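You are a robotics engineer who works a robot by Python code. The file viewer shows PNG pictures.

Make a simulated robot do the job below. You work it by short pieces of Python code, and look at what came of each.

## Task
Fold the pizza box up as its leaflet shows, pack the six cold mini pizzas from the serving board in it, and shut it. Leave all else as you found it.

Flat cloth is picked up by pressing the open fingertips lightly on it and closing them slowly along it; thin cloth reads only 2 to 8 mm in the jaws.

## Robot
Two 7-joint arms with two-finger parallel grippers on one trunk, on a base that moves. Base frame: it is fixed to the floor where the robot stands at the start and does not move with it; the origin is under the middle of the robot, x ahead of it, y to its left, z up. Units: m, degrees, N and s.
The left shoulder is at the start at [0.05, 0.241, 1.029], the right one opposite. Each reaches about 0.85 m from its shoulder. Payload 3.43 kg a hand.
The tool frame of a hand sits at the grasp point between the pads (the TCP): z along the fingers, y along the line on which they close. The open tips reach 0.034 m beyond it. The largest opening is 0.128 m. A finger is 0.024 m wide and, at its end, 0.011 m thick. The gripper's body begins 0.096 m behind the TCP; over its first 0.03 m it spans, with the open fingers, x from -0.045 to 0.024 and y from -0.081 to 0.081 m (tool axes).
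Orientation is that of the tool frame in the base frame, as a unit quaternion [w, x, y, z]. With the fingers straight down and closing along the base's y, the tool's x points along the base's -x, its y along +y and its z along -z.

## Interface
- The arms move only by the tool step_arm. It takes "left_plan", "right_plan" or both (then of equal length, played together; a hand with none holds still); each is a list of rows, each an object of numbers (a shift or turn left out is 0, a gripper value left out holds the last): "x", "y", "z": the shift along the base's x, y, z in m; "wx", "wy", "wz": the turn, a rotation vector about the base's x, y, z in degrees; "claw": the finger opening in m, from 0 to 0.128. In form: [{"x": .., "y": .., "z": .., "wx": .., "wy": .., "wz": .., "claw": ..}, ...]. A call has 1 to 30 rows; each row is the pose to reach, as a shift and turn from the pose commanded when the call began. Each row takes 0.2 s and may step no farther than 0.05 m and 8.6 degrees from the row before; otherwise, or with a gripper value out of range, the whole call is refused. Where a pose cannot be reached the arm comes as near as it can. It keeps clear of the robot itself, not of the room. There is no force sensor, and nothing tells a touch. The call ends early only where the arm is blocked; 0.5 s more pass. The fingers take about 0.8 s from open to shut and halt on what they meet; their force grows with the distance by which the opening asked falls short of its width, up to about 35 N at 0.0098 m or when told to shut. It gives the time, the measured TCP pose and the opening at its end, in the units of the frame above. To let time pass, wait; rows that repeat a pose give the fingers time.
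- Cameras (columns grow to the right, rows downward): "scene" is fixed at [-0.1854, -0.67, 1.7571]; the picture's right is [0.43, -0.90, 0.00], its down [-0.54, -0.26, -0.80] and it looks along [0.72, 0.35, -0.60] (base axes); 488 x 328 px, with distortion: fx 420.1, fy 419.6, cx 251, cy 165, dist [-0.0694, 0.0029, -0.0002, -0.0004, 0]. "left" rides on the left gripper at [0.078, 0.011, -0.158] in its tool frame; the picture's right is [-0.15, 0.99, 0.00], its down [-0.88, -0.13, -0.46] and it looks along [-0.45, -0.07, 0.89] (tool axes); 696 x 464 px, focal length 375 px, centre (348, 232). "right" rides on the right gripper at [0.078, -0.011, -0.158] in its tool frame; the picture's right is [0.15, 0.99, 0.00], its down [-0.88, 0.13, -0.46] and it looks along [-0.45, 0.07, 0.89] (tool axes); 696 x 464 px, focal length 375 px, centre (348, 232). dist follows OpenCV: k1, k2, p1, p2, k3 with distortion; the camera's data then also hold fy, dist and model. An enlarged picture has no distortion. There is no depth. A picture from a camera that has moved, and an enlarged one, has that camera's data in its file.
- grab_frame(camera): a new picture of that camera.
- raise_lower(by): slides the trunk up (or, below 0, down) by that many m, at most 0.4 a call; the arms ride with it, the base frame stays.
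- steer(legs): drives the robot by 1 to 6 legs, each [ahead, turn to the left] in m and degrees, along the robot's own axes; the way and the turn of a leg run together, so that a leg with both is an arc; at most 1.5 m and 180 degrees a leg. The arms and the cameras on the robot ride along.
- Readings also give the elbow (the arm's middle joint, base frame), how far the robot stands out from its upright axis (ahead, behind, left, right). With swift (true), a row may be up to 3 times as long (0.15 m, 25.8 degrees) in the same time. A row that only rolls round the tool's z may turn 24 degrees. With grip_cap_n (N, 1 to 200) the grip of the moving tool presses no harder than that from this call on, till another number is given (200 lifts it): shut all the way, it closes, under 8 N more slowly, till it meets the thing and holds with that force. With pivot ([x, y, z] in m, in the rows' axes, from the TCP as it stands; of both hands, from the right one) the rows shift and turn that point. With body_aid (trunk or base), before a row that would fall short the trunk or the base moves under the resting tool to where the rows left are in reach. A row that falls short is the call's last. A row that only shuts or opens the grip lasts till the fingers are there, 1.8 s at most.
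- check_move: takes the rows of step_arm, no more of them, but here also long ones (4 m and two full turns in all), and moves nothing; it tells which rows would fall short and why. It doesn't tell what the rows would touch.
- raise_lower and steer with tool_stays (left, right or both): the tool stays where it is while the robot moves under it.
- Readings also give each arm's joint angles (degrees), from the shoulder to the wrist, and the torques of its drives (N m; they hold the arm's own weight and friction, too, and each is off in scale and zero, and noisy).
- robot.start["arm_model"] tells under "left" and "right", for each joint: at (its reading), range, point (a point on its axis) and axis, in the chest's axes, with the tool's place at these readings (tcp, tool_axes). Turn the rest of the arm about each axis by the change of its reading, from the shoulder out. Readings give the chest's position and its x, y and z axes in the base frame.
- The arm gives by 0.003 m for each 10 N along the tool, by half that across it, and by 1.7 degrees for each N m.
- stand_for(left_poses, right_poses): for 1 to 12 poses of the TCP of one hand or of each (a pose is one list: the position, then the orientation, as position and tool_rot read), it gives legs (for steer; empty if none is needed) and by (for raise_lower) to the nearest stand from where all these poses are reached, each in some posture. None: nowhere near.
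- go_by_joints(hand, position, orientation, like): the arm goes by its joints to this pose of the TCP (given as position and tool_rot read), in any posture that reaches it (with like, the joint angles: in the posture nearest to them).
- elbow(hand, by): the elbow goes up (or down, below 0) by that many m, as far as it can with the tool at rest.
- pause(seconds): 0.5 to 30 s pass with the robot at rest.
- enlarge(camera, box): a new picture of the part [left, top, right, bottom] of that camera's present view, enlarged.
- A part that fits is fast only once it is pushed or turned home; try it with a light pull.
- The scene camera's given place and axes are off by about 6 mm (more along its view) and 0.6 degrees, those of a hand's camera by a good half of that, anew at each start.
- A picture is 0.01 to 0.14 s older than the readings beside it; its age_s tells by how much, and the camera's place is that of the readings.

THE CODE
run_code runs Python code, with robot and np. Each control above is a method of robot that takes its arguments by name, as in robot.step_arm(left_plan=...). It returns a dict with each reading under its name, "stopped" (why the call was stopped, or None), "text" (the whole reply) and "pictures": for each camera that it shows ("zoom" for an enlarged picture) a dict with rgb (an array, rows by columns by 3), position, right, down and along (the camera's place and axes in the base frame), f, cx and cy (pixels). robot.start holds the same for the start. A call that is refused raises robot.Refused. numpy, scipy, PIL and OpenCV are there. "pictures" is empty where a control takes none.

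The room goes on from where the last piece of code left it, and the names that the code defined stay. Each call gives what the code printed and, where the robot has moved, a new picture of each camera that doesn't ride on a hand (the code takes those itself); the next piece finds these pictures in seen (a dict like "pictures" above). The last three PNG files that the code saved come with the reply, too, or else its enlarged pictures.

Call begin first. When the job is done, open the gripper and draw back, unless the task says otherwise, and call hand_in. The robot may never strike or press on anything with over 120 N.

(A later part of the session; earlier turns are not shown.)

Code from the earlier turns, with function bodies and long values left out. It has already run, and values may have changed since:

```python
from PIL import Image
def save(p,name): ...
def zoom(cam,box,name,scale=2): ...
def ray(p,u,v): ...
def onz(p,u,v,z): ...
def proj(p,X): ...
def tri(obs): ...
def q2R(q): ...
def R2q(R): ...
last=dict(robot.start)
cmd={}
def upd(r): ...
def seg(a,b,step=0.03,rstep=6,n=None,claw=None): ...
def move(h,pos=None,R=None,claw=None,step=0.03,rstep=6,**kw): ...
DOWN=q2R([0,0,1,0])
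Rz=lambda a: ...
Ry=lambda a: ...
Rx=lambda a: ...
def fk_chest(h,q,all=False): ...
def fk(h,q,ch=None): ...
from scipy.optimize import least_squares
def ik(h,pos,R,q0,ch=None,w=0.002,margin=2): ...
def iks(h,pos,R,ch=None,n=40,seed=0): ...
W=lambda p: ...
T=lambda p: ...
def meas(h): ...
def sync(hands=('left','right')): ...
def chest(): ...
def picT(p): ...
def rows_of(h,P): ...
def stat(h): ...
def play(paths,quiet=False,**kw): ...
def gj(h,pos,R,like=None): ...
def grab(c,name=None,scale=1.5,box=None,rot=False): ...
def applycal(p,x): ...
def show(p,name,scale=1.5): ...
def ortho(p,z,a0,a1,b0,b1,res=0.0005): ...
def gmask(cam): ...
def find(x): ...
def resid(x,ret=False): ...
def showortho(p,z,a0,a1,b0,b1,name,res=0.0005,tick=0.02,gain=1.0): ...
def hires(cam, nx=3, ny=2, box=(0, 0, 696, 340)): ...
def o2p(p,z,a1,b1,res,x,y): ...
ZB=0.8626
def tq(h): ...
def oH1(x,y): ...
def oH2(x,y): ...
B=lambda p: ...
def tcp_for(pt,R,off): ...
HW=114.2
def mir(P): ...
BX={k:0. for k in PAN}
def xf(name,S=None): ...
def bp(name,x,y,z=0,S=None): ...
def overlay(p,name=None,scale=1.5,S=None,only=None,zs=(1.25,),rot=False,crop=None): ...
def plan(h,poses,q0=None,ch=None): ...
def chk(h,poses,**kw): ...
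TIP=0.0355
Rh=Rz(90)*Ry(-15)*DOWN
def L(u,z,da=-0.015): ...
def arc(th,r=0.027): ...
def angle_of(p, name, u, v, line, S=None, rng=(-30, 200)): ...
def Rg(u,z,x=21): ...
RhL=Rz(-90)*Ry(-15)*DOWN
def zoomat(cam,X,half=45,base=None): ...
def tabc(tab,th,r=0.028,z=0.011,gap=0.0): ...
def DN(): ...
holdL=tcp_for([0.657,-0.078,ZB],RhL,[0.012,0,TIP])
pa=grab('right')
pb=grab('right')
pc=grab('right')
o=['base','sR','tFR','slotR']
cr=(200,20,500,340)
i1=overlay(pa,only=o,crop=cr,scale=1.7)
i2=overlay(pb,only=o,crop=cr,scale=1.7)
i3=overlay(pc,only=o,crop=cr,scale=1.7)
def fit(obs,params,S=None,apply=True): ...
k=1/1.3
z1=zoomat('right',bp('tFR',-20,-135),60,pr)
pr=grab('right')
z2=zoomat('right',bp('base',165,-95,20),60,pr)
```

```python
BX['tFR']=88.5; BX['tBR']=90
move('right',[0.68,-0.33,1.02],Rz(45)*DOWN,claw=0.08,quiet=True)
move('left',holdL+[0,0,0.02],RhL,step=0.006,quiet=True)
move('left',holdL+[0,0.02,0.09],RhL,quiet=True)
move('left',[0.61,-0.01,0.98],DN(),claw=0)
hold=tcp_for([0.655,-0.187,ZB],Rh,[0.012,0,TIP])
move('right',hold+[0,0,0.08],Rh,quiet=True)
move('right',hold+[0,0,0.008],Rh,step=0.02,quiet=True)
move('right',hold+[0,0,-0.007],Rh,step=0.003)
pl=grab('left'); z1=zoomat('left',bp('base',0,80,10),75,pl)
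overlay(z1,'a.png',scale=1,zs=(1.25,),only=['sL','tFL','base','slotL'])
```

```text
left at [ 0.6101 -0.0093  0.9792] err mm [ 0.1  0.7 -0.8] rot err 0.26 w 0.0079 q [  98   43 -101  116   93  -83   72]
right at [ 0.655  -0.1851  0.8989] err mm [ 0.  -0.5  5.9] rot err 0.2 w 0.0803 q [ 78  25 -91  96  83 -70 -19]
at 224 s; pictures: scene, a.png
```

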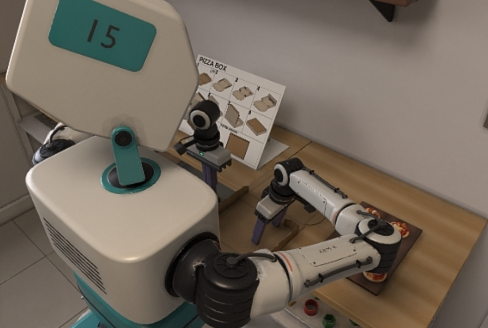

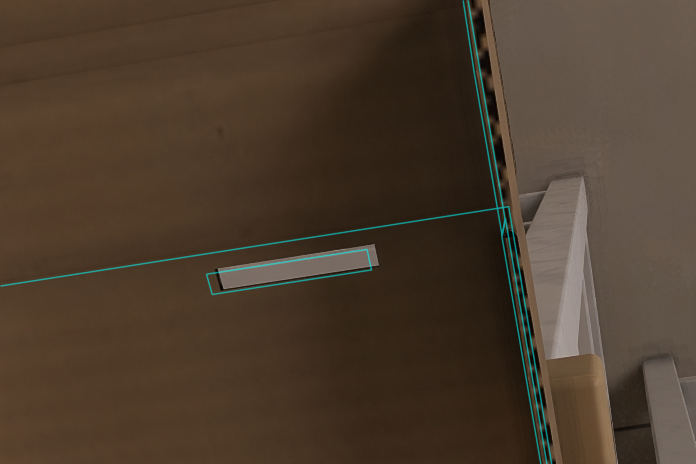

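```python
fit([(z1,'base',(4.2,81.4,1.25),(375,244)),(z1,'base',(8.6,44.5,1.25),(220,289))],['a','b'])
for tab,view,X in [('tFL',[0.61,-0.015,0.97],(3,92,20)),('tBL',[0.775,-0.02,0.97],(165,92,20))]:
    move('left',tabc(tab,0,z=0.06,gap=0.008),DN(),claw=0,quiet=True)
    move('left',tabc(tab,0,gap=0.008),DN(),step=0.015)
    play({'left':[(tabc(tab,t),DN()) for t in list(np.arange(0,131,10))+[136]]})
    play({'left':[(tabc(tab,t),DN()) for t in np.arange(125,59,-10)]},quiet=True)
    move('left',tabc(tab,60,z=0.06),DN(),quiet=True)
    move('left',view,DN())
    pl=grab('left'); z=zoomat('left',bp('base',*X),60,pl); BX[tab]=88
    overlay(z,tab+'.png',scale=1,zs=(1.25,-1.25),only=['sL',tab,'base','rw','slotL'])
```

```text
{'a': 0.5509, 'b': -0.1308} res [ 0. -0. -0.  0.]
left at [0.5255 0.0054 0.9101] err mm [0.3 0.2 1. ] rot err 0.24 w 0.0 q [  90   49 -109  132   78  -76   84]
left at [ 0.5614 -0.0494  0.9091] err mm [ 0.4 -1.5  0. ] rot err 0.13 w 0.0 q [  89   37 -105  121   81  -77   85]
left at [ 0.61   -0.0151  0.9714] err mm [ 0.  -0.1  1.4] rot err 0.26 w 0.0 q [  98   42 -101  115   92  -82   72]
left at [0.7438 0.0048 0.9089] err mm [ 0.1 -0.4 -0.2] rot err 0.29 w 0.0 q [  87   30 -101   79   90  -78   48]
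left at [ 0.7095 -0.0493  0.91  ] err mm [ 1.5 -1.5  0.9] rot err 0.35 w 0.0 q [  87   27 -101   86   88  -78   60]
left at [ 0.7772 -0.0199  0.9697] err mm [ 2.2  0.1 -0.3] rot err 0.13 w 0.0 q [ 92  24 -98  69  94 -84  45]
at 243 s; pictures: scene, tFL.png, tBL.png
```

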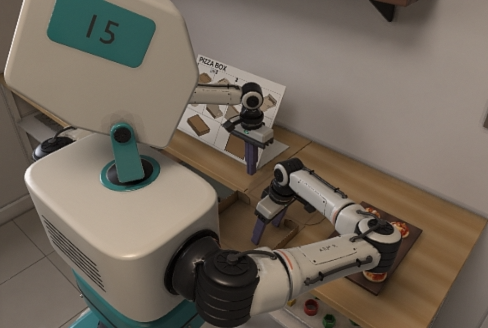

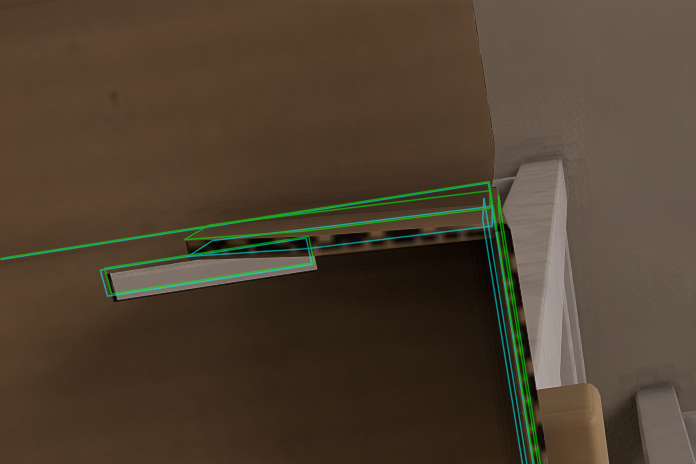

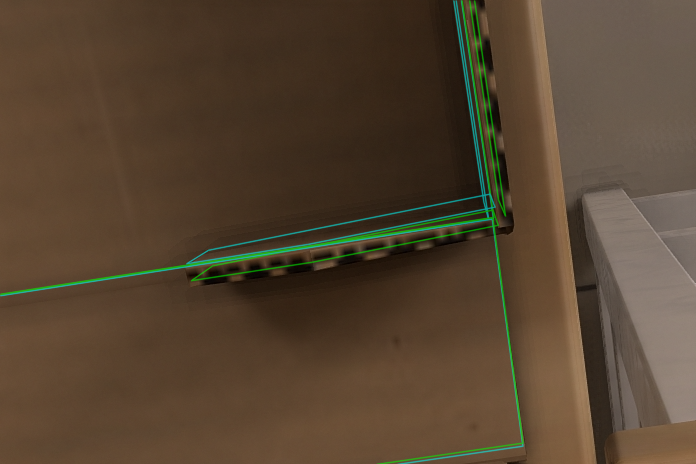

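```python
BX['sL']=86; BX['tFL']=87.5; BX['tBL']=88; BX['a']+=0.0008; BX['b']+=0.0008
def RF(tilt): return Rz(BX['yaw'])*Ry(-tilt)*Rz(-90)*DOWN
def FN(x,z,tilt,w,y=45,far=False):
    R=RF(tilt); return tcp_for(bp('base',x,y,z),R,[0,(w/2 if far else -w/2),TIP]),R
path=[(np.array([0.6,0.0,1.0]),RF(0)),FN(-70,70,45,0.07),FN(-92,5,45,0.07),FN(-55,-33,45,0.07),FN(-24,22,45,0.07),FN(-1,33,45,0.07)]
chk('left',path); plan('left',path); print(last['stands out'],chest()[0])
```

```text
left hand would fall short: row 5, 6, 7, 8, 9, 10 (row 5: joint 4 at its end (1 is at the shoulder); short by 0.003 m and 1.0 degrees; another posture of the arm reaches the last pose; with body_aid the robot looks for a place from which the rows are in reach)
left [0.6 0.  1. ] err 0.0002 [ 97.  46. -96. 118.  94. -87. -19.] elbow [0.49 0.28 1.25]
left [ 0.481 -0.085  0.981] err 0.0405 [  97.  -10. -116.  142.   60. -113.   67.] elbow [ 0.56 -0.    1.25]
left [ 0.459 -0.085  0.916] err 0.0338 [  88.  -17. -134.  142.   46. -113.   79.] elbow [ 0.55 -0.04  1.2 ]
left [ 0.496 -0.085  0.878] err 0.0066 [  90.   -9. -142.  140.   32. -103.   74.] elbow [0.56 0.01 1.21]
left [ 0.527 -0.085  0.933] err 0.0113 [  94.    3. -129.  142.   37. -103.   58.] elbow [0.57 0.07 1.24]
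left [ 0.55  -0.085  0.944] err 0.0070 [  96.   10. -126.  142.   36. -100.   50.] elbow [0.57 0.11 1.24]
[0.615, 0.28, 0.413, 0.41] [ 0.2101 -0.1741  1.2249]
at 243 s; pictures: scene
```

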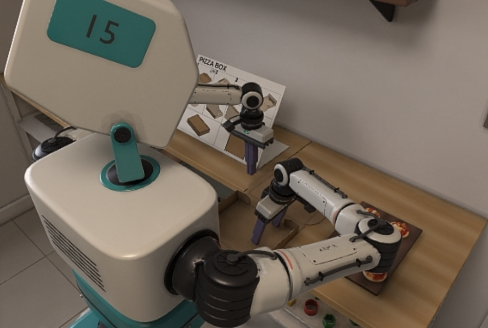

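```python
move('right',hold+[0,0,0.02],Rh,step=0.006,quiet=True)
move('right',hold+[0.06,-0.08,0.11],Rh,quiet=True)
move('left',[0.72,0.02,1.02],DN(),quiet=True)
r=upd(robot.steer(legs=[[-0.11,0]])); sync(); print(r['stopped'],chest()[0],last['robot x, y, heading'])
move('left',[0.60,-0.06,0.99],DN(),claw=0.128)
pl=grab('left'); overlay(pl,'a.png')
path=[(np.array([0.57,-0.03,1.0]),RF(0)),FN(-70,70,45,0.07),FN(-92,5,45,0.07),FN(-55,-33,45,0.07),FN(-24,22,45,0.07),FN(-1,33,45,0.07)]
chk('left',path); plan('left',path);
```

```text
None [ 0.0981 -0.1746  1.2207] [0.0496, -0.1953, -14.4]
left at [ 0.601  -0.0584  0.9905] err mm [1.  1.6 0.5] rot err 0.31 w 0.1279 q [ 96  26 -97  87  96 -86  59]
every row is in reach
left [ 0.57 -0.03  1.  ] err 0.0001 [ 96.  34. -95.  97.  94. -88. -28.] elbow [0.41 0.23 1.25]
left [ 0.481 -0.085  0.981] err 0.0002 [  93.   24. -111.  142.   37.  -99.   31.] elbow [0.44 0.18 1.23]
left [ 0.459 -0.085  0.916] err 0.0000 [  84.   20. -122.  139.   24. -100.   37.] elbow [0.44 0.16 1.18]
left [ 0.496 -0.085  0.878] err 0.0000 [  83.   21. -125.  130.   20.  -91.   35.] elbow [0.44 0.17 1.17]
left [ 0.527 -0.085  0.933] err 0.0000 [  91.   25. -119.  131.   29.  -88.   29.] elbow [0.43 0.18 1.22]
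left [ 0.55  -0.085  0.944] err 0.0000 [  93.   26. -117.  128.   32.  -84.   25.] elbow [0.43 0.19 1.23]
at 250 s; pictures: scene, a.png
```

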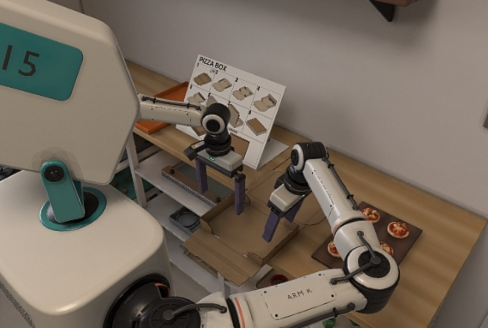

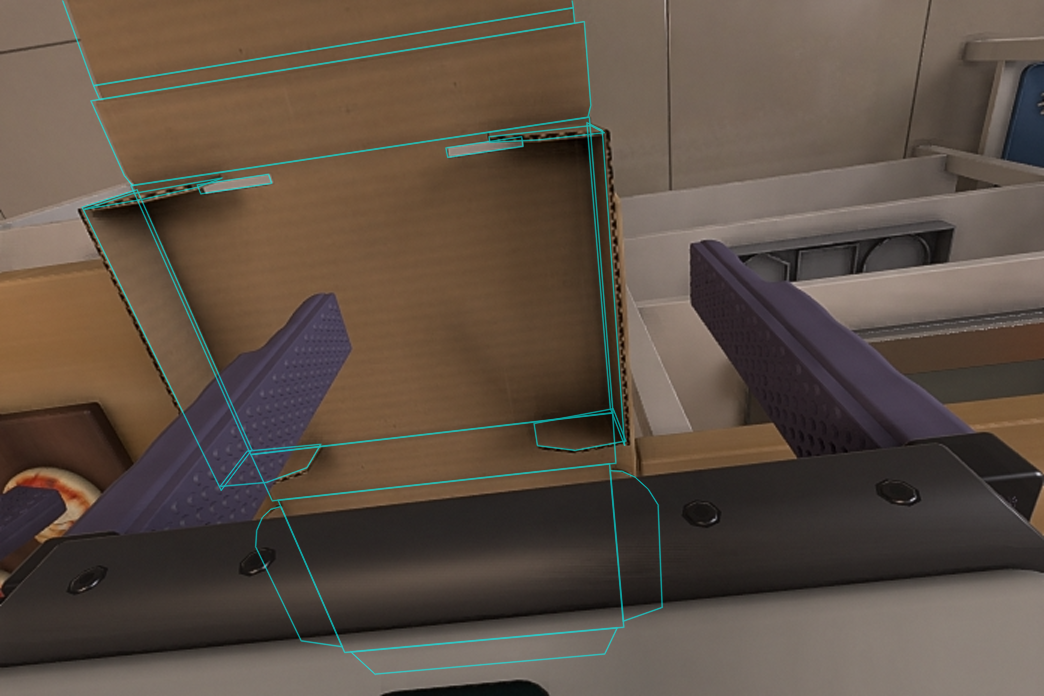

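```python
move('left',*path[0],claw=0.07,quiet=True)
hold=tcp_for([0.66,-0.187,ZB],Rh,[0.012,0,TIP])
move('right',hold+[0,0,0.08],Rh,claw=0.07,quiet=True)
move('right',hold+[0,0,0.008],Rh,step=0.02,quiet=True)
move('right',hold+[0,0,-0.010],Rh,step=0.003)
move('left',*FN(-70,50,40,0.07),quiet=True)
move('left',*FN(-95,8,45,0.07),step=0.02)
pa=grab('left')
move('left',*FN(-55,-35,45,0.07),step=0.012)
move('left',*FN(-24.2,22.4,45,0.07),step=0.005)
pb=grab('left')
o=['base','f1','f2','f3','sL','tFL','sR','tFR']
i1=overlay(pa,only=o,scale=1); BX['f1']=38;BX['f2']=6;BX['f3']=5; i2=overlay(pb,only=o,scale=1)
Image.fromarray(np.hstack([i1,i2])).save('a.png')
```

```text
right at [ 0.6605 -0.1852  0.8984] err mm [ 0.5 -0.6  8.4] rot err 0.11 w 0.0705 q [ 79  13 -87  62  90 -74 -42]
left at [ 0.4577 -0.083   0.919 ] err mm [ 1.4  2.  -0.2] rot err 0.34 w 0.0699 q [  85   20 -120  141   25 -102   36]
left at [ 0.4963 -0.0828  0.8762] err mm [ 0.   2.2 -0. ] rot err 0.21 w 0.0699 q [  83   22 -124  131   20  -91   33]
left at [ 0.5263 -0.0835  0.9326] err mm [-0.8  1.4 -1. ] rot err 0.37 w 0.0705 q [  91   26 -117  132   30  -88   27]
at 268 s; pictures: scene, a.png
```

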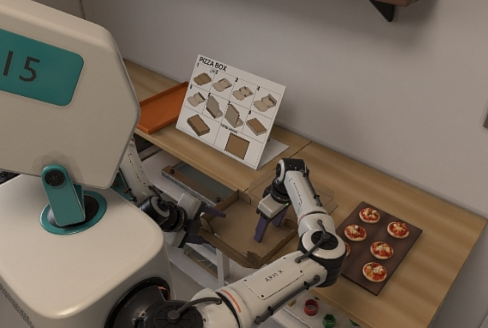

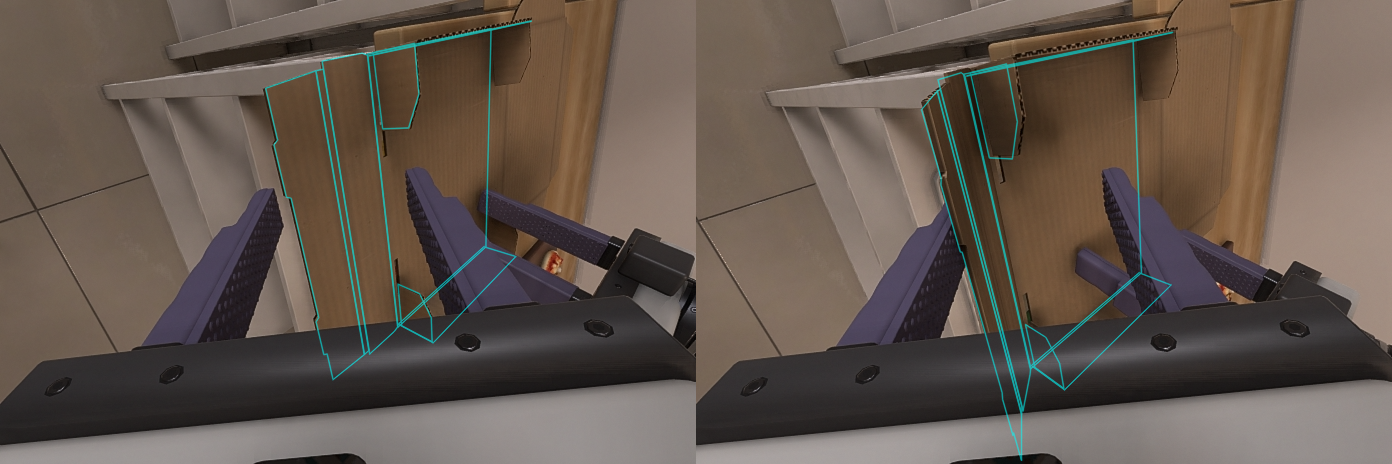

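```python
def farc(th,r=33):
    t=np.radians(th); return -r*np.cos(t)-1.25*np.sin(t), r*np.sin(t)-1.25*np.cos(t)
play({'left':[FN(*farc(t),45,0.07) for t in np.arange(50,96,7.5)]})
pa=grab('left'); BX['f1']=88;BX['f2']=0;BX['f3']=0
overlay(pa,'a.png',only=o+['slotL'],scale=2,crop=(150,0,600,360))
```

```text
left at [ 0.5511 -0.0846  0.9465] err mm [-1.9  0.4  2.3] rot err 0.48 w 0.0706 q [  93   27 -116  129   33  -84   23]
at 270 s; pictures: scene, a.png
```

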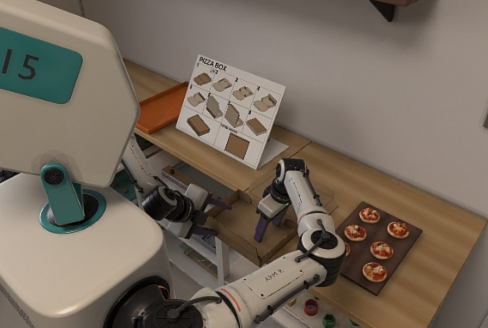

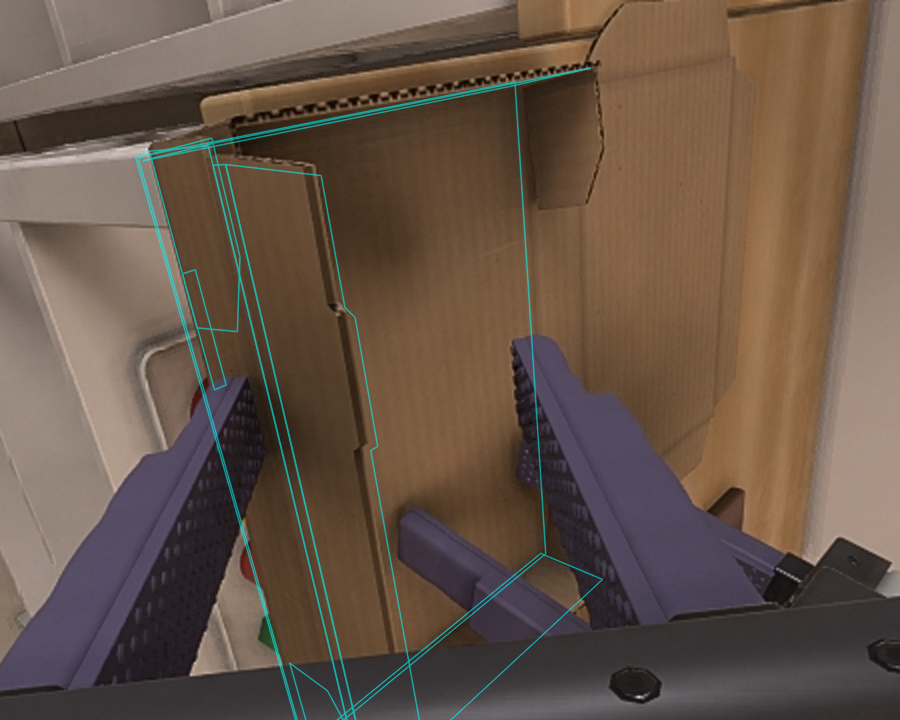

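```python
play({'left':[FN(*farc(t),45,0.07) for t in np.arange(87.5,42,-7.5)]},quiet=True)
move('left',*FN(-60,62,45,0.07),step=0.015,quiet=True)
move('left',*FN(-60,110,20,0.07),quiet=True)
move('left',[0.60,-0.03,1.03],RF(0),claw=0.128)
pl=grab('left'); BX['f1']=50
overlay(pl,'a.png',scale=2,crop=(0,0,696,360))
```

```text
left at [ 0.6004 -0.0286  1.0306] err mm [0.4 1.4 0.6] rot err 0.12 w 0.1281 q [ 98  31 -94  88  97 -91 -34]
at 276 s; pictures: scene, a.png
```

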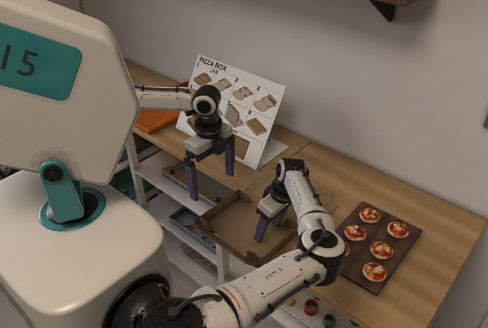

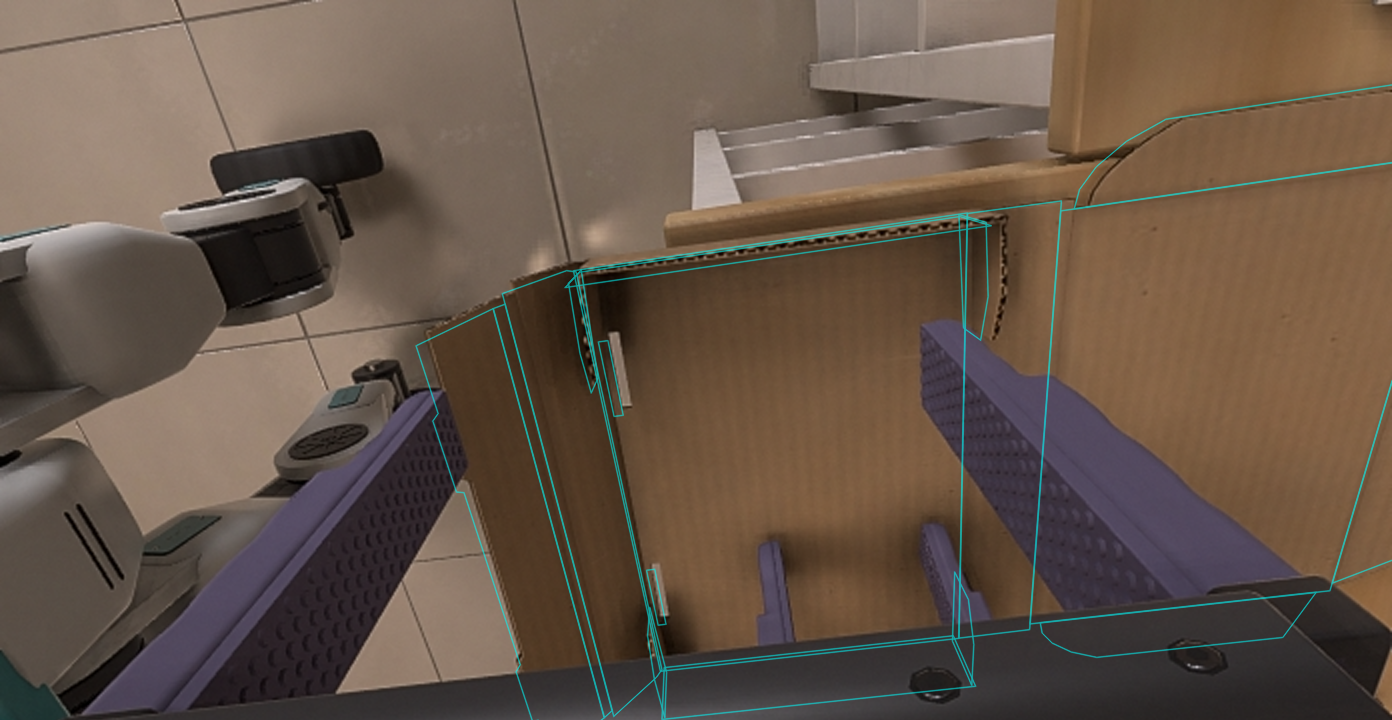

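```python
fit([(pl,'base',(8.6,81.4,1.25),(620/2,332/2)),(pl,'base',(8.6,44.5,1.25),(632/2,405/2)),(pl,'base',(8.6,-44.5,1.25),(661/2,564/2)),(pl,'base',(8.6,-81.4,1.25),(668/2,615/2)),(pl,'lid',(211.5,109.5,1.25),(1090/2,205/2))],['a','b','yaw'])
move('left',[0.54,-0.03,1.03],RF(10),claw=0.035,quiet=True)
move('right',hold+[0,0,0.015],Rh,step=0.006,quiet=True)
Rh2=Rz(90)*Ry(-35)*DOWN
hold2=tcp_for(bp('base',110,-8,1.25),Rh2,[0.012,0,TIP])
move('right',hold2+[0,0,0.015],Rh2,quiet=True,claw=0.07)
move('right',hold2+[0,0,-0.009],Rh2,step=0.003)
move('left',*FN(-62,85,40,0.035,y=12,far=True))
move('left',*FN(-58,52,40,0.035,y=12,far=True),step=0.01) if False else None
pl=grab('left'); overlay(pl,'a.png',scale=2,crop=(100,0,696,360),only=o+['slotL','slotR'])
```

```text
{'a': 0.556, 'b': -0.1257, 'yaw': -1.0493} res [-0.5 -1.   0.2  0.4 -0.5 -1.   1.   1.4 -0.1  0.4]
right at [ 0.6657 -0.1458  0.8976] err mm [-0.1  0.5  8. ] rot err 0.59 w 0.0704 q [ 70  16 -79  60  99 -62 -54]
left at [ 0.4602 -0.1117  0.9626] err mm [2.2 0.2 0.3] rot err 0.36 w 0.035 q [  91   18 -110  139   42  -98   33]
at 284 s; pictures: scene, a.png
```

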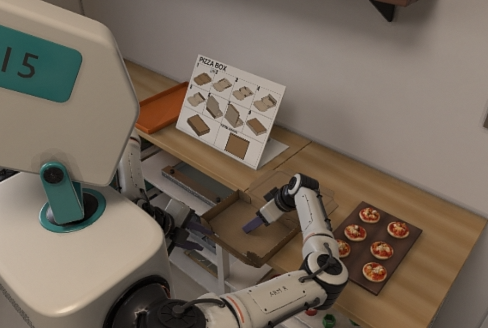

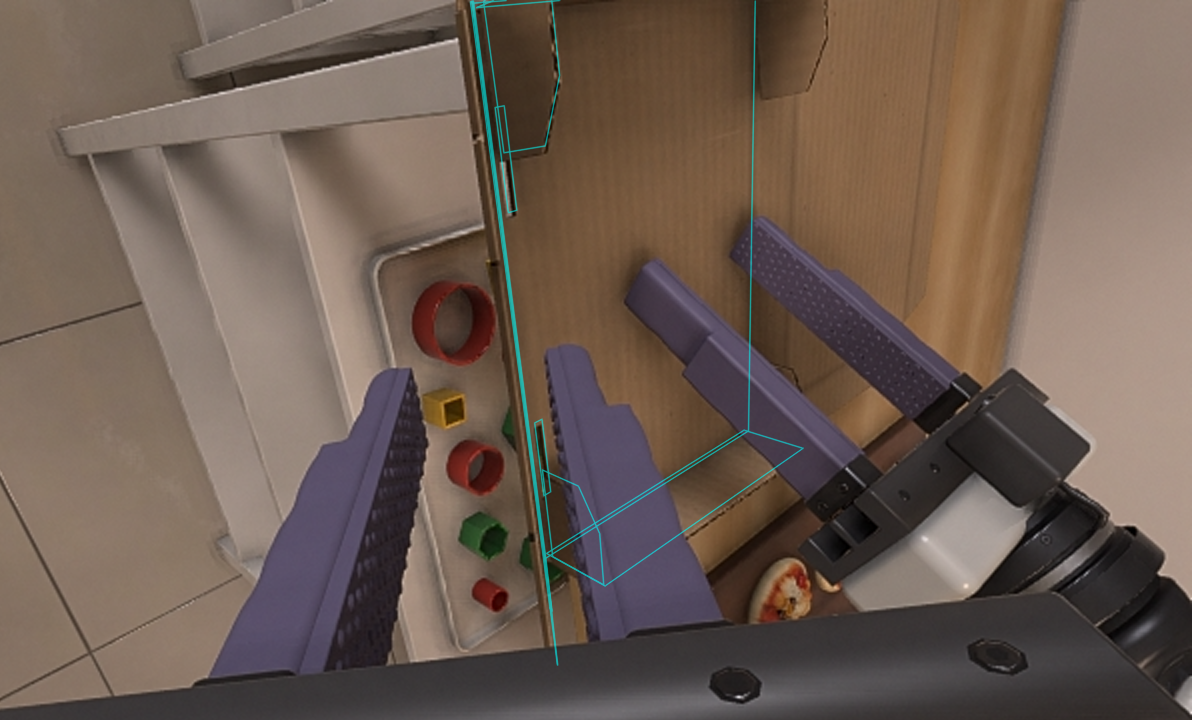

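```python
def farpt(t1,t2,t3,tilt,r=24,gap=0):
    dv=lambda t:np.array([-np.cos(np.radians(t)),np.sin(np.radians(t))])
    t=t1+t2+t3; P=39.2*dv(t1)+5.9*dv(t1+t2)+r*dv(t); n=np.array([-np.sin(np.radians(t)),-np.cos(np.radians(t))])
    P=P+n*(1.25+gap)
    yf=np.array([np.cos(np.radians(tilt)),np.sin(np.radians(tilt))]); zf=np.array([np.sin(np.radians(tilt)),-np.cos(np.radians(tilt))])
    c=6*yf-5*zf-5*n
    return P-c if (-n)@c>0 else P
YP=12
def FF(t1,t2,t3,tilt,w=0.035,**k): return FN(*farpt(t1,t2,t3,tilt,**k),tilt,w,y=YP,far=True)
s0=farpt(50,0,0,40,gap=4); print(s0)
move('left',*FN(-88,72,40,0.035,y=YP,far=True),quiet=True)
move('left',*FN(s0[0]-19,s0[1]+23,40,0.035,y=YP,far=True),quiet=True)
move('left',*FF(50,0,0,40,gap=4),step=0.01)
K=np.array([(50,0,0,40),(55,3,3,40),(62,8,7,40),(70,13,11,39),(80,16,13,38),(90,18,15,36),(91,28,18,34),(91,39,21,32)])
def dens(K,n=2): 
    t=np.arange(1,(len(K)-1)*n+1)/n; return np.stack([np.interp(t,np.arange(len(K)),K[:,i]) for i in range(K.shape[1])],1)
play({'left':[FF(*k) for k in dens(K)]})
pa=grab('left'); BX.update(f1=90,f2=39,f3=21); i1=overlay(pa,scale=1.8,crop=(150,0,550,360),only=o+['slotL','slotR'])
K=np.array([(91,39,21,32),(90,49,31,30),(90,59,41,30)])
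play({'left':[FF(*k) for k in dens(K,3)]})
pb=grab('left'); BX.update(f1=90,f2=59,f3=41); i2=overlay(pb,scale=1.8,crop=(150,0,550,360),only=o+['slotL','slotR'])
Image.fromarray(np.hstack([i1,i2])).save('a.png')
```

```text
[-53.6509  38.6582]
left at [ 0.4681 -0.1103  0.9174] err mm [1.7 1.7 1.4] rot err 0.3 w 0.035 q [  88   17 -117  135   35  -94   34]
left at [ 0.5444 -0.1131  0.939 ] err mm [-3.   0.4  0.4] rot err 0.49 w 0.0341 q [  95   23 -109  121   53  -79   14]
left at [ 0.5537 -0.1146  0.9258] err mm [ 1.5 -1.   3.2] rot err 0.38 w 0.0348 q [  93   24 -110  118   53  -76   12]
at 291 s; pictures: scene, a.png
```

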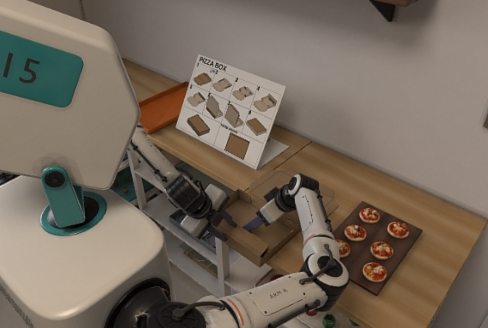

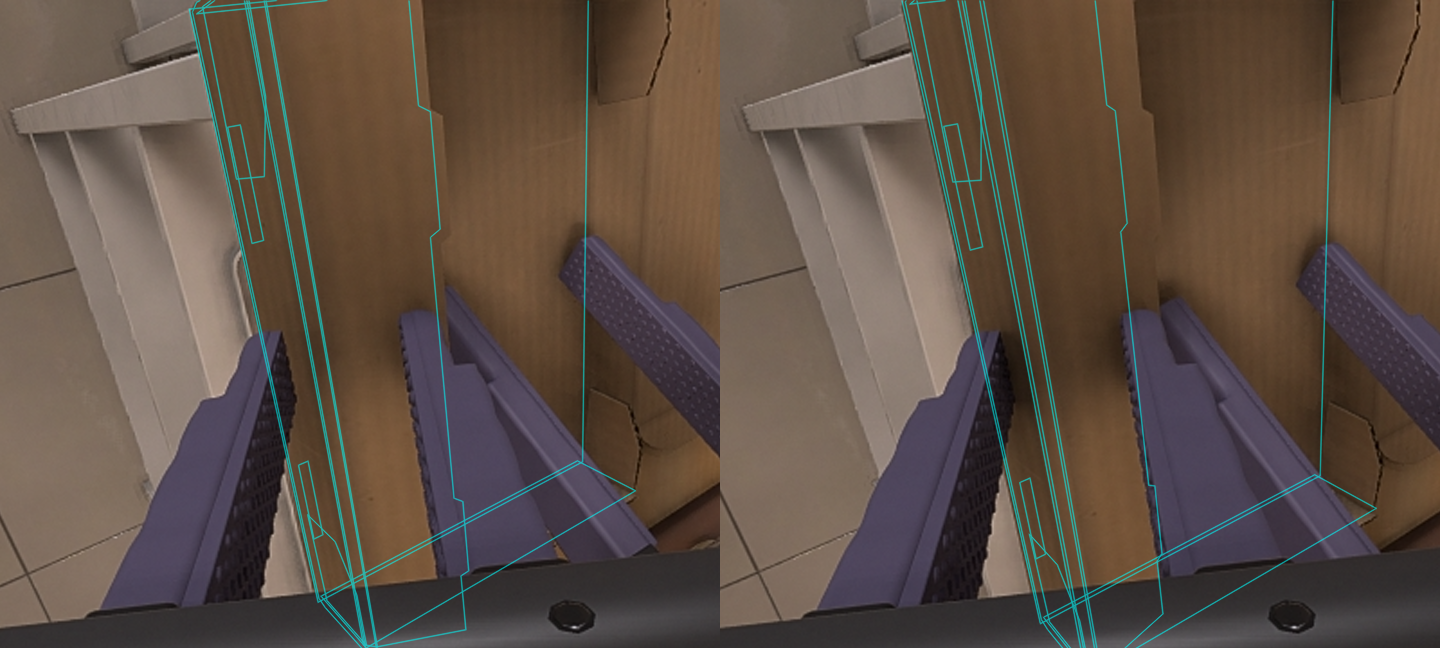

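```python
BX['a']+=0.0015
def step_to(x,z,tilt,w,n=4):
    b=FN(x,z,tilt,w,y=YP,far=True); play({'left':seg(cmd['left'],b,n=n,claw=w)})
step_to(27,30,20,0.030)
pa=grab('left'); BX.update(f1=90,f2=69,f3=51); i1=overlay(pa,scale=1.8,crop=(150,0,550,360),only=o+['slotL','slotR'],zs=(-1.25,))
step_to(22.2,22.5,12,0.024)
pb=grab('left'); BX.update(f1=90,f2=77,f3=63); i2=overlay(pb,scale=1.8,crop=(150,0,550,360),only=o+['slotL','slotR'],zs=(-1.25,))
Image.fromarray(np.hstack([i1,i2])).save('a.png')
grab('scene','b.png',2,box=[190,180,300,270]);
```

```text
left at [ 0.5584 -0.1134  0.927 ] err mm [-0.1  0.2  7.4] rot err 0.73 w 0.0317 q [  96   23 -107  111   68  -74    1]
left at [ 0.5625 -0.1134  0.9275] err mm [ 1.7  0.4 11.4] rot err 0.32 w 0.0285 q [  95   23 -105  103   79  -74   -9]
at 293 s; pictures: scene, a.png, b.png
```

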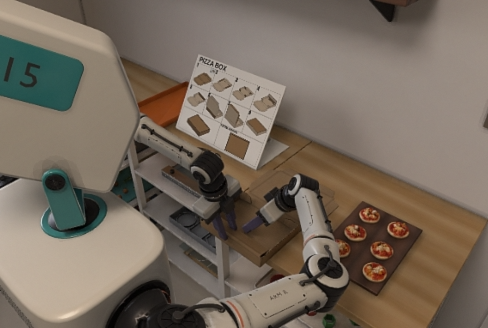

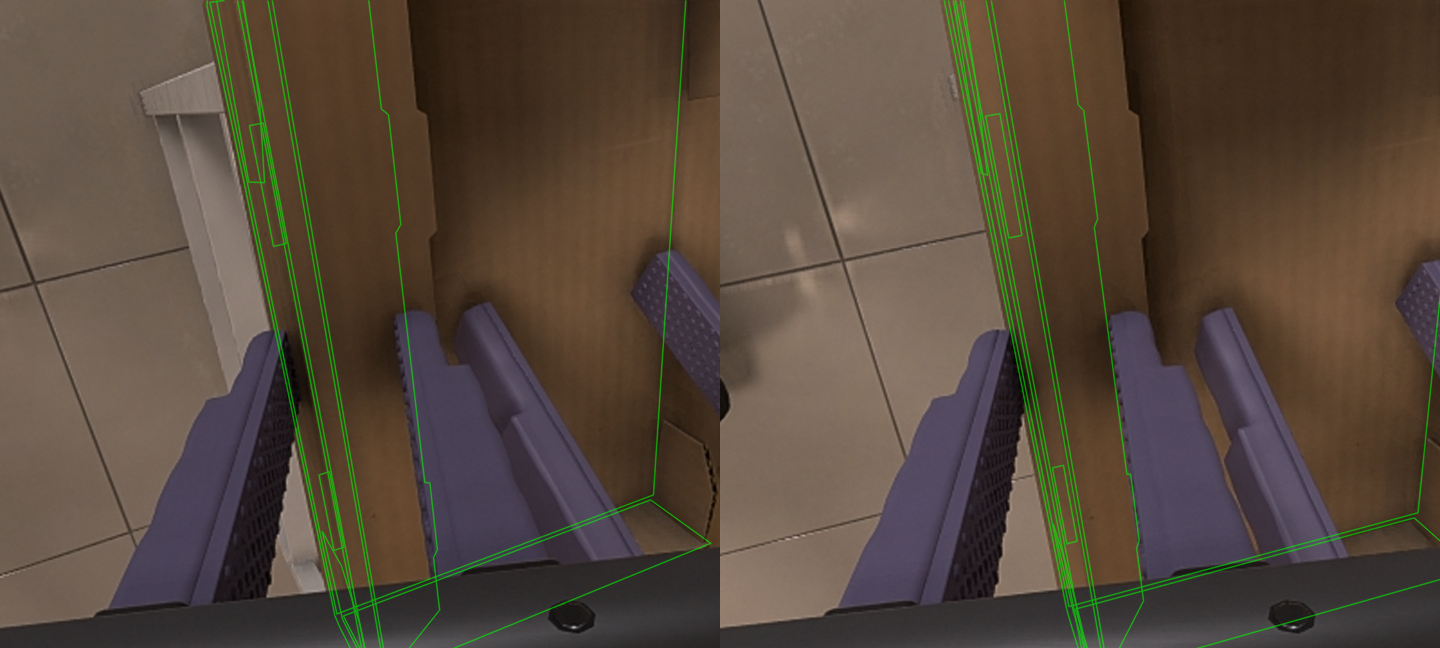

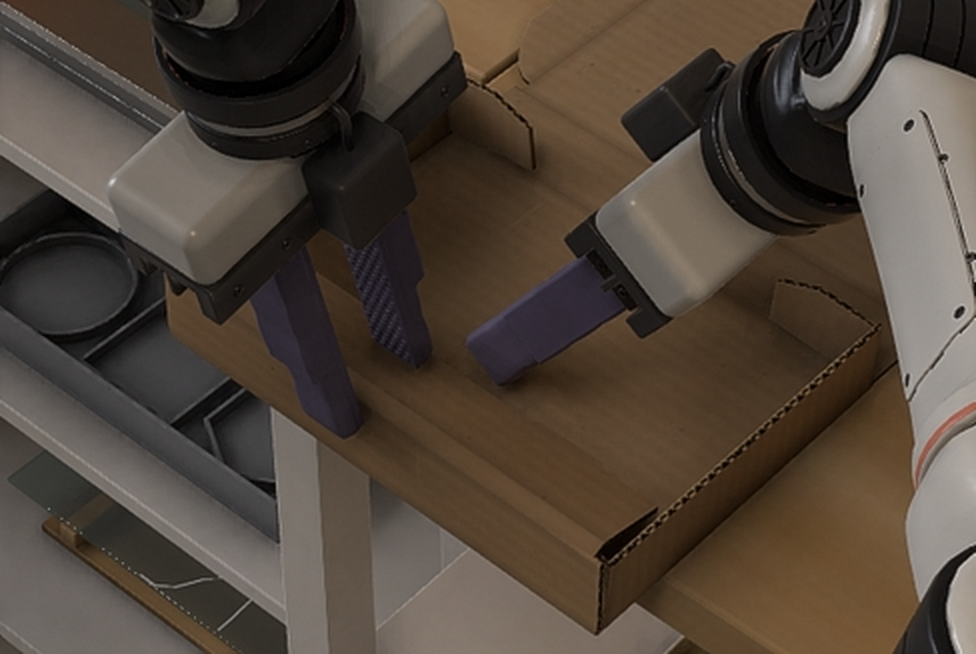

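```python
def tips(h):
    p,R=meas(h); w=last[h+'_width']; Rb,tb=xf('base')
    return [np.round(1000*Rb.T@(p+R.apply([0,s*w/2,TIP])-tb),1) for s in(-1,1)]
print(tips('left'))
b=FN(29,30,22,0.036,y=YP,far=True); play({'left':seg(cmd['left'],b,n=4,claw=0.036)},grip_cap_n=200); print(tips('left'))
step_to(28,25,28,0.036); print(tips('left'))
pa=grab('left'); BX.update(f1=90,f2=69,f3=51); overlay(pa,'a.png',scale=1.8,crop=(150,0,550,360),only=o+['slotL','slotR'],zs=(-1.25,))
grab('scene','b.png',2,box=[190,180,300,270]);
```

```text
[array([-1.6, 12.3, 28.4]), array([26.3, 12.4, 34.5])]
left at [ 0.5582 -0.1135  0.921 ] err mm [1.5 0.2 3.5] rot err 0.3 w 0.0366 q [  95   24 -108  112   65  -73    3]
[array([-3. , 12.1, 19.9]), array([30.9, 12.1, 33.7])]
left at [ 0.5546 -0.1136  0.9147] err mm [ 1.4 -0.   5.5] rot err 0.22 w 0.0363 q [  95   23 -111  116   56  -74   11]
[array([-2.3, 11.9, 13.5]), array([29.7, 11.9, 30.6])]
at 295 s; pictures: scene, a.png, b.png
```

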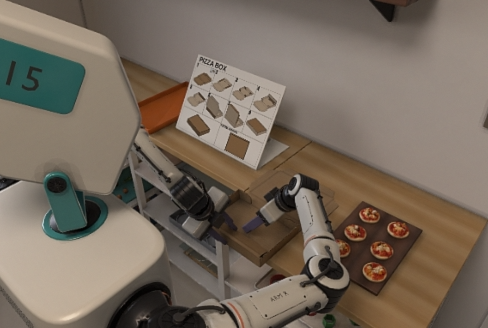

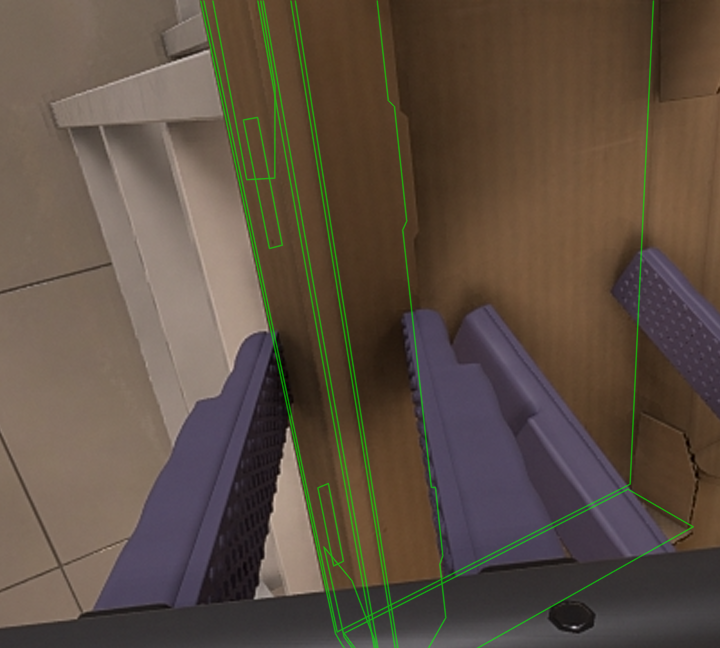

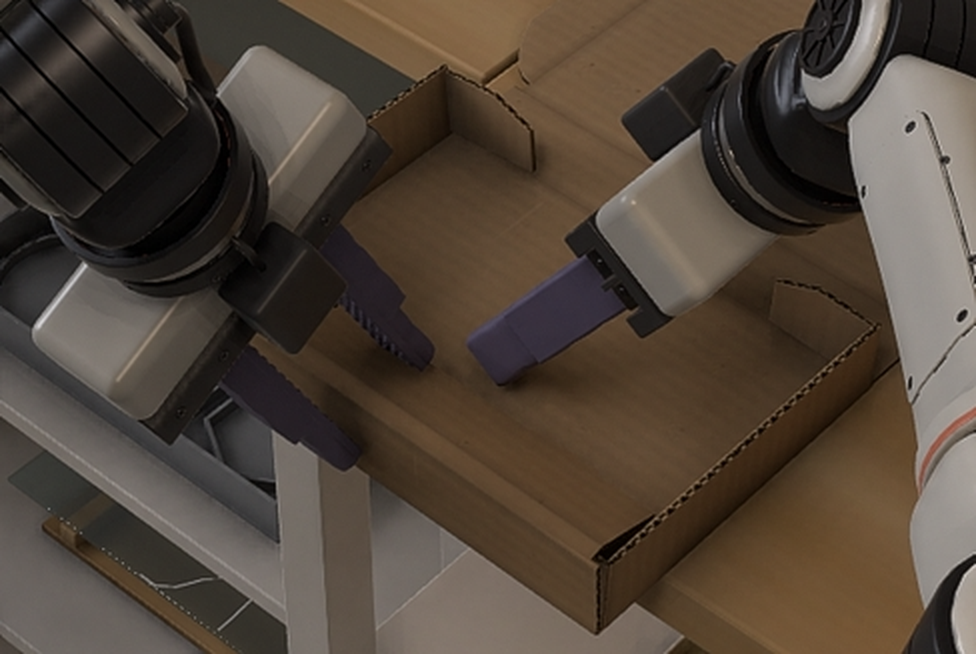

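```python
def pivot_to(w,tilt,dz,cw,xn=-2.0,zn=13,n=4):
    b=FN(xn,zn+dz,tilt,w,y=YP); play({'left':seg(cmd['left'],b,n=n,claw=cw)}); print(tips('left'))
pivot_to(0.0305,22,-5.5,0.029)
pivot_to(0.024,14,-5,0.0215)
pa=grab('left'); BX.update(f1=90,f2=80,f3=68); overlay(pa,'a.png',scale=1.8,crop=(150,0,550,360),only=o+['slotL','slotR'],zs=(-1.25,))
grab('scene','b.png',2,box=[190,180,300,270]);
```

```text
left at [ 0.5561 -0.1126  0.912 ] err mm [-0.5  1.   4.5] rot err 0.48 w 0.0304 q [  95   23 -109  112   64  -72    4]
[array([-2.1, 13. , 12. ]), array([26. , 13. , 23.7])]
left at [ 0.5596 -0.1134  0.9107] err mm [0.9 0.3 4. ] rot err 0.29 w 0.0231 q [  94   22 -106  105   76  -73   -6]
[array([-0.8, 12.2, 12.1]), array([21.6, 12.2, 17.6])]
at 298 s; pictures: scene, a.png, b.png
```

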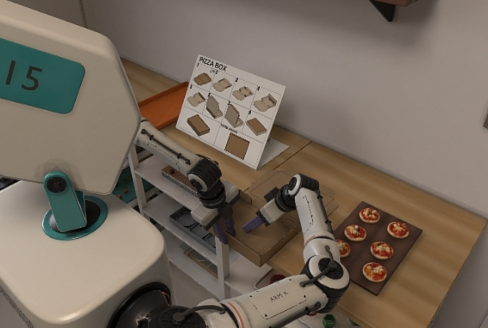

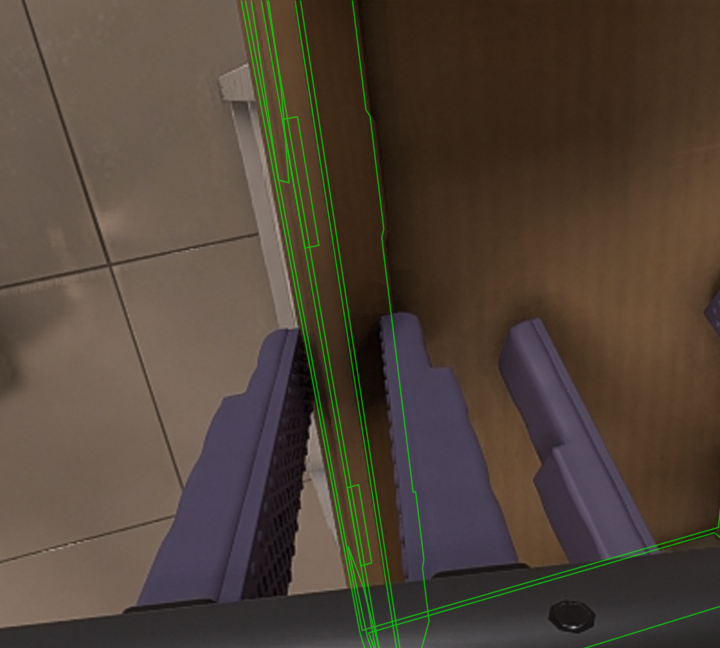

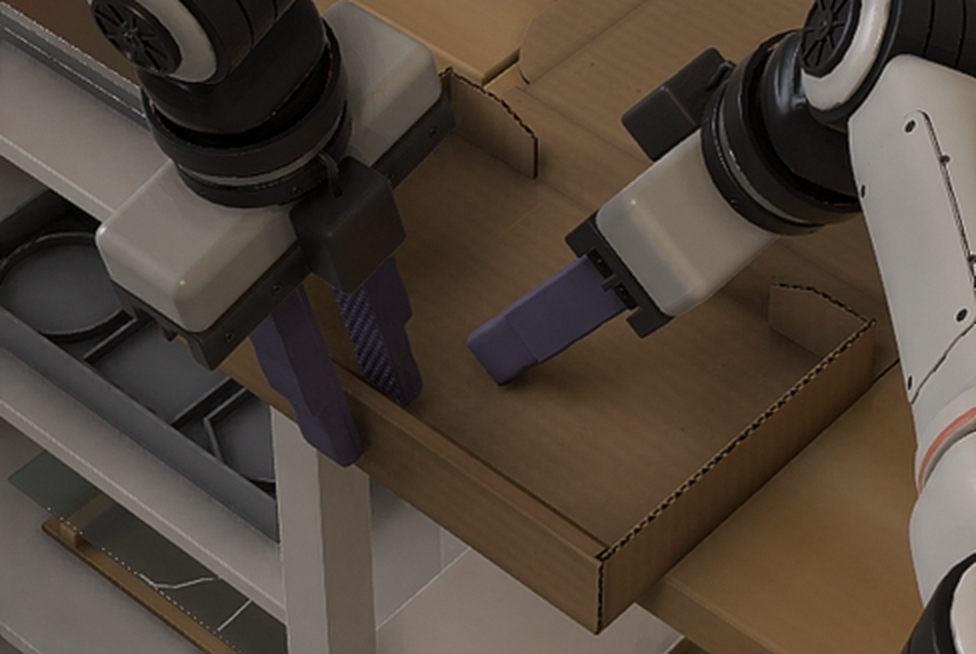

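```python
pivot_to(0.017,7,-3,0.013)
pa=grab('left')
pivot_to(0.009,0,-1,0.0)
move('left',claw=0.0)
pb=grab('left'); BX.update(f1=90,f2=90,f3=90)
Image.fromarray(np.hstack([overlay(p,scale=1.8,crop=(150,0,550,360),only=[]) for p in(pa,pb)])).save('a.png')
grab('scene','b.png',2,box=[190,180,300,270]);
```

```text
left at [ 0.5604 -0.1137  0.9111] err mm [ 0.6 -0.   3.5] rot err 0.3 w 0.0188 q [  93   22 -104   98   84  -74  -13]
[array([-2.1, 12. , 13.3]), array([16.5, 12. , 15.7])]
left at [ 0.5632 -0.1127  0.9121] err mm [2.9 1.  3.2] rot err 1.65 w 0.0178 q [  92   20 -103   92   90  -77  -20]
[array([-2.5, 13. , 15. ]), array([15.3, 13. , 15.5])]
left at [ 0.5632 -0.1127  0.9121] err mm [2.9 1.  3.2] rot err 1.75 w 0.0179 q [  92   20 -103   92   90  -77  -20]
at 300 s; pictures: scene, a.png, b.png
```

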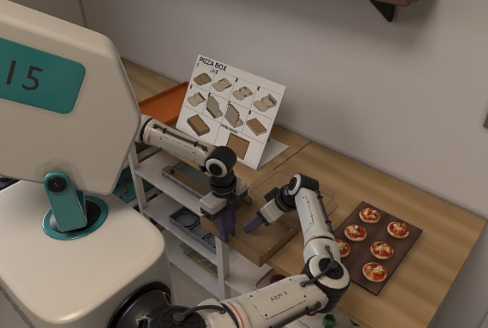

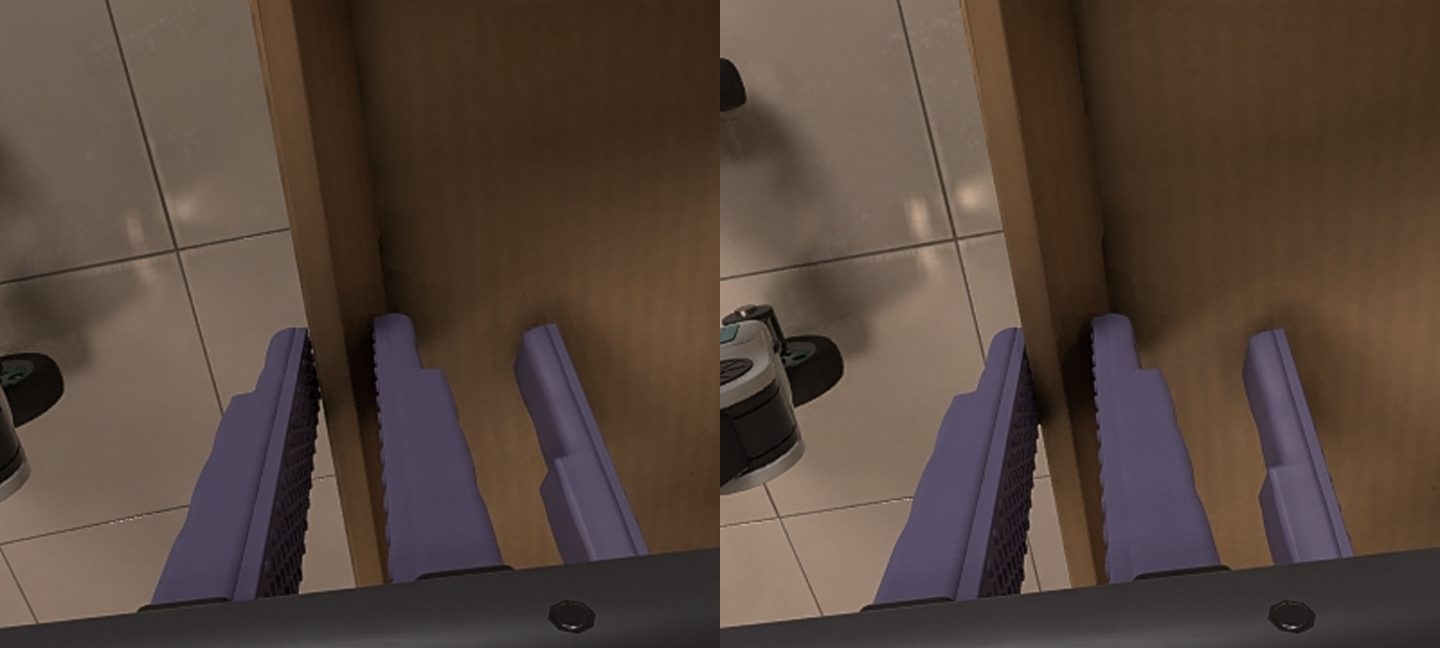

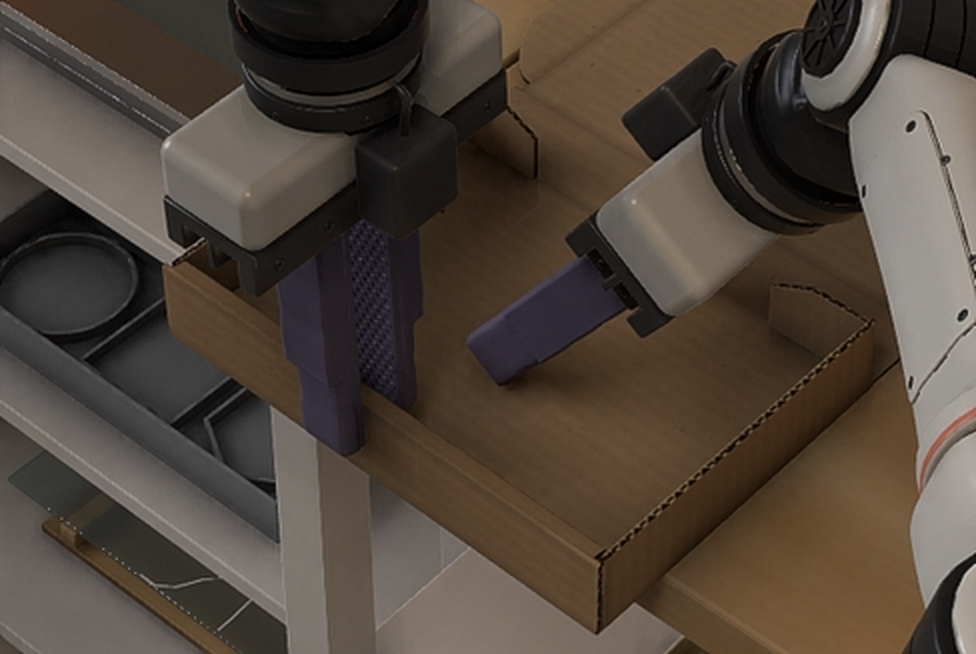

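```python
def piv(tilt,dz=0,xn=-2.0,zn=15,n=3):
    w=last['left_width']; b=FN(xn,zn+dz,tilt,w,y=YP); play({'left':seg(cmd['left'],b,n=n)}); print(tips('left'))
for t in [3,6,9]:
    piv(t)
    if last['left_width']<0.012: break
pb=grab('left'); overlay(pb,'a.png',scale=1.8,crop=(150,0,550,360),only=[])
grab('scene','b.png',2,box=[190,180,300,270]);
```

```text
left at [ 0.5617 -0.1124  0.912 ] err mm [-1.1  1.3 -0.3] rot err 0.1 w 0.0169 q [  92   20 -103   94   88  -76  -18]
[array([-2.6, 13.3, 14.8]), array([14.3, 13.3, 15.6])]
left at [ 0.5599 -0.1139  0.9127] err mm [-0.5 -0.1  0.2] rot err 0.49 w 0.0165 q [  92   21 -104   97   85  -75  -15]
[array([-2.5, 11.9, 15.2]), array([13.9, 11.8, 16.8])]
left at [ 0.5584 -0.1139  0.9122] err mm [ 0.1 -0.2 -0.5] rot err 0.76 w 0.0164 q [  93   22 -105  100   82  -74  -12]
[array([-2.3, 11.8, 14.5]), array([13.9, 11.7, 16.9])]
at 303 s; pictures: scene, a.png, b.png
```

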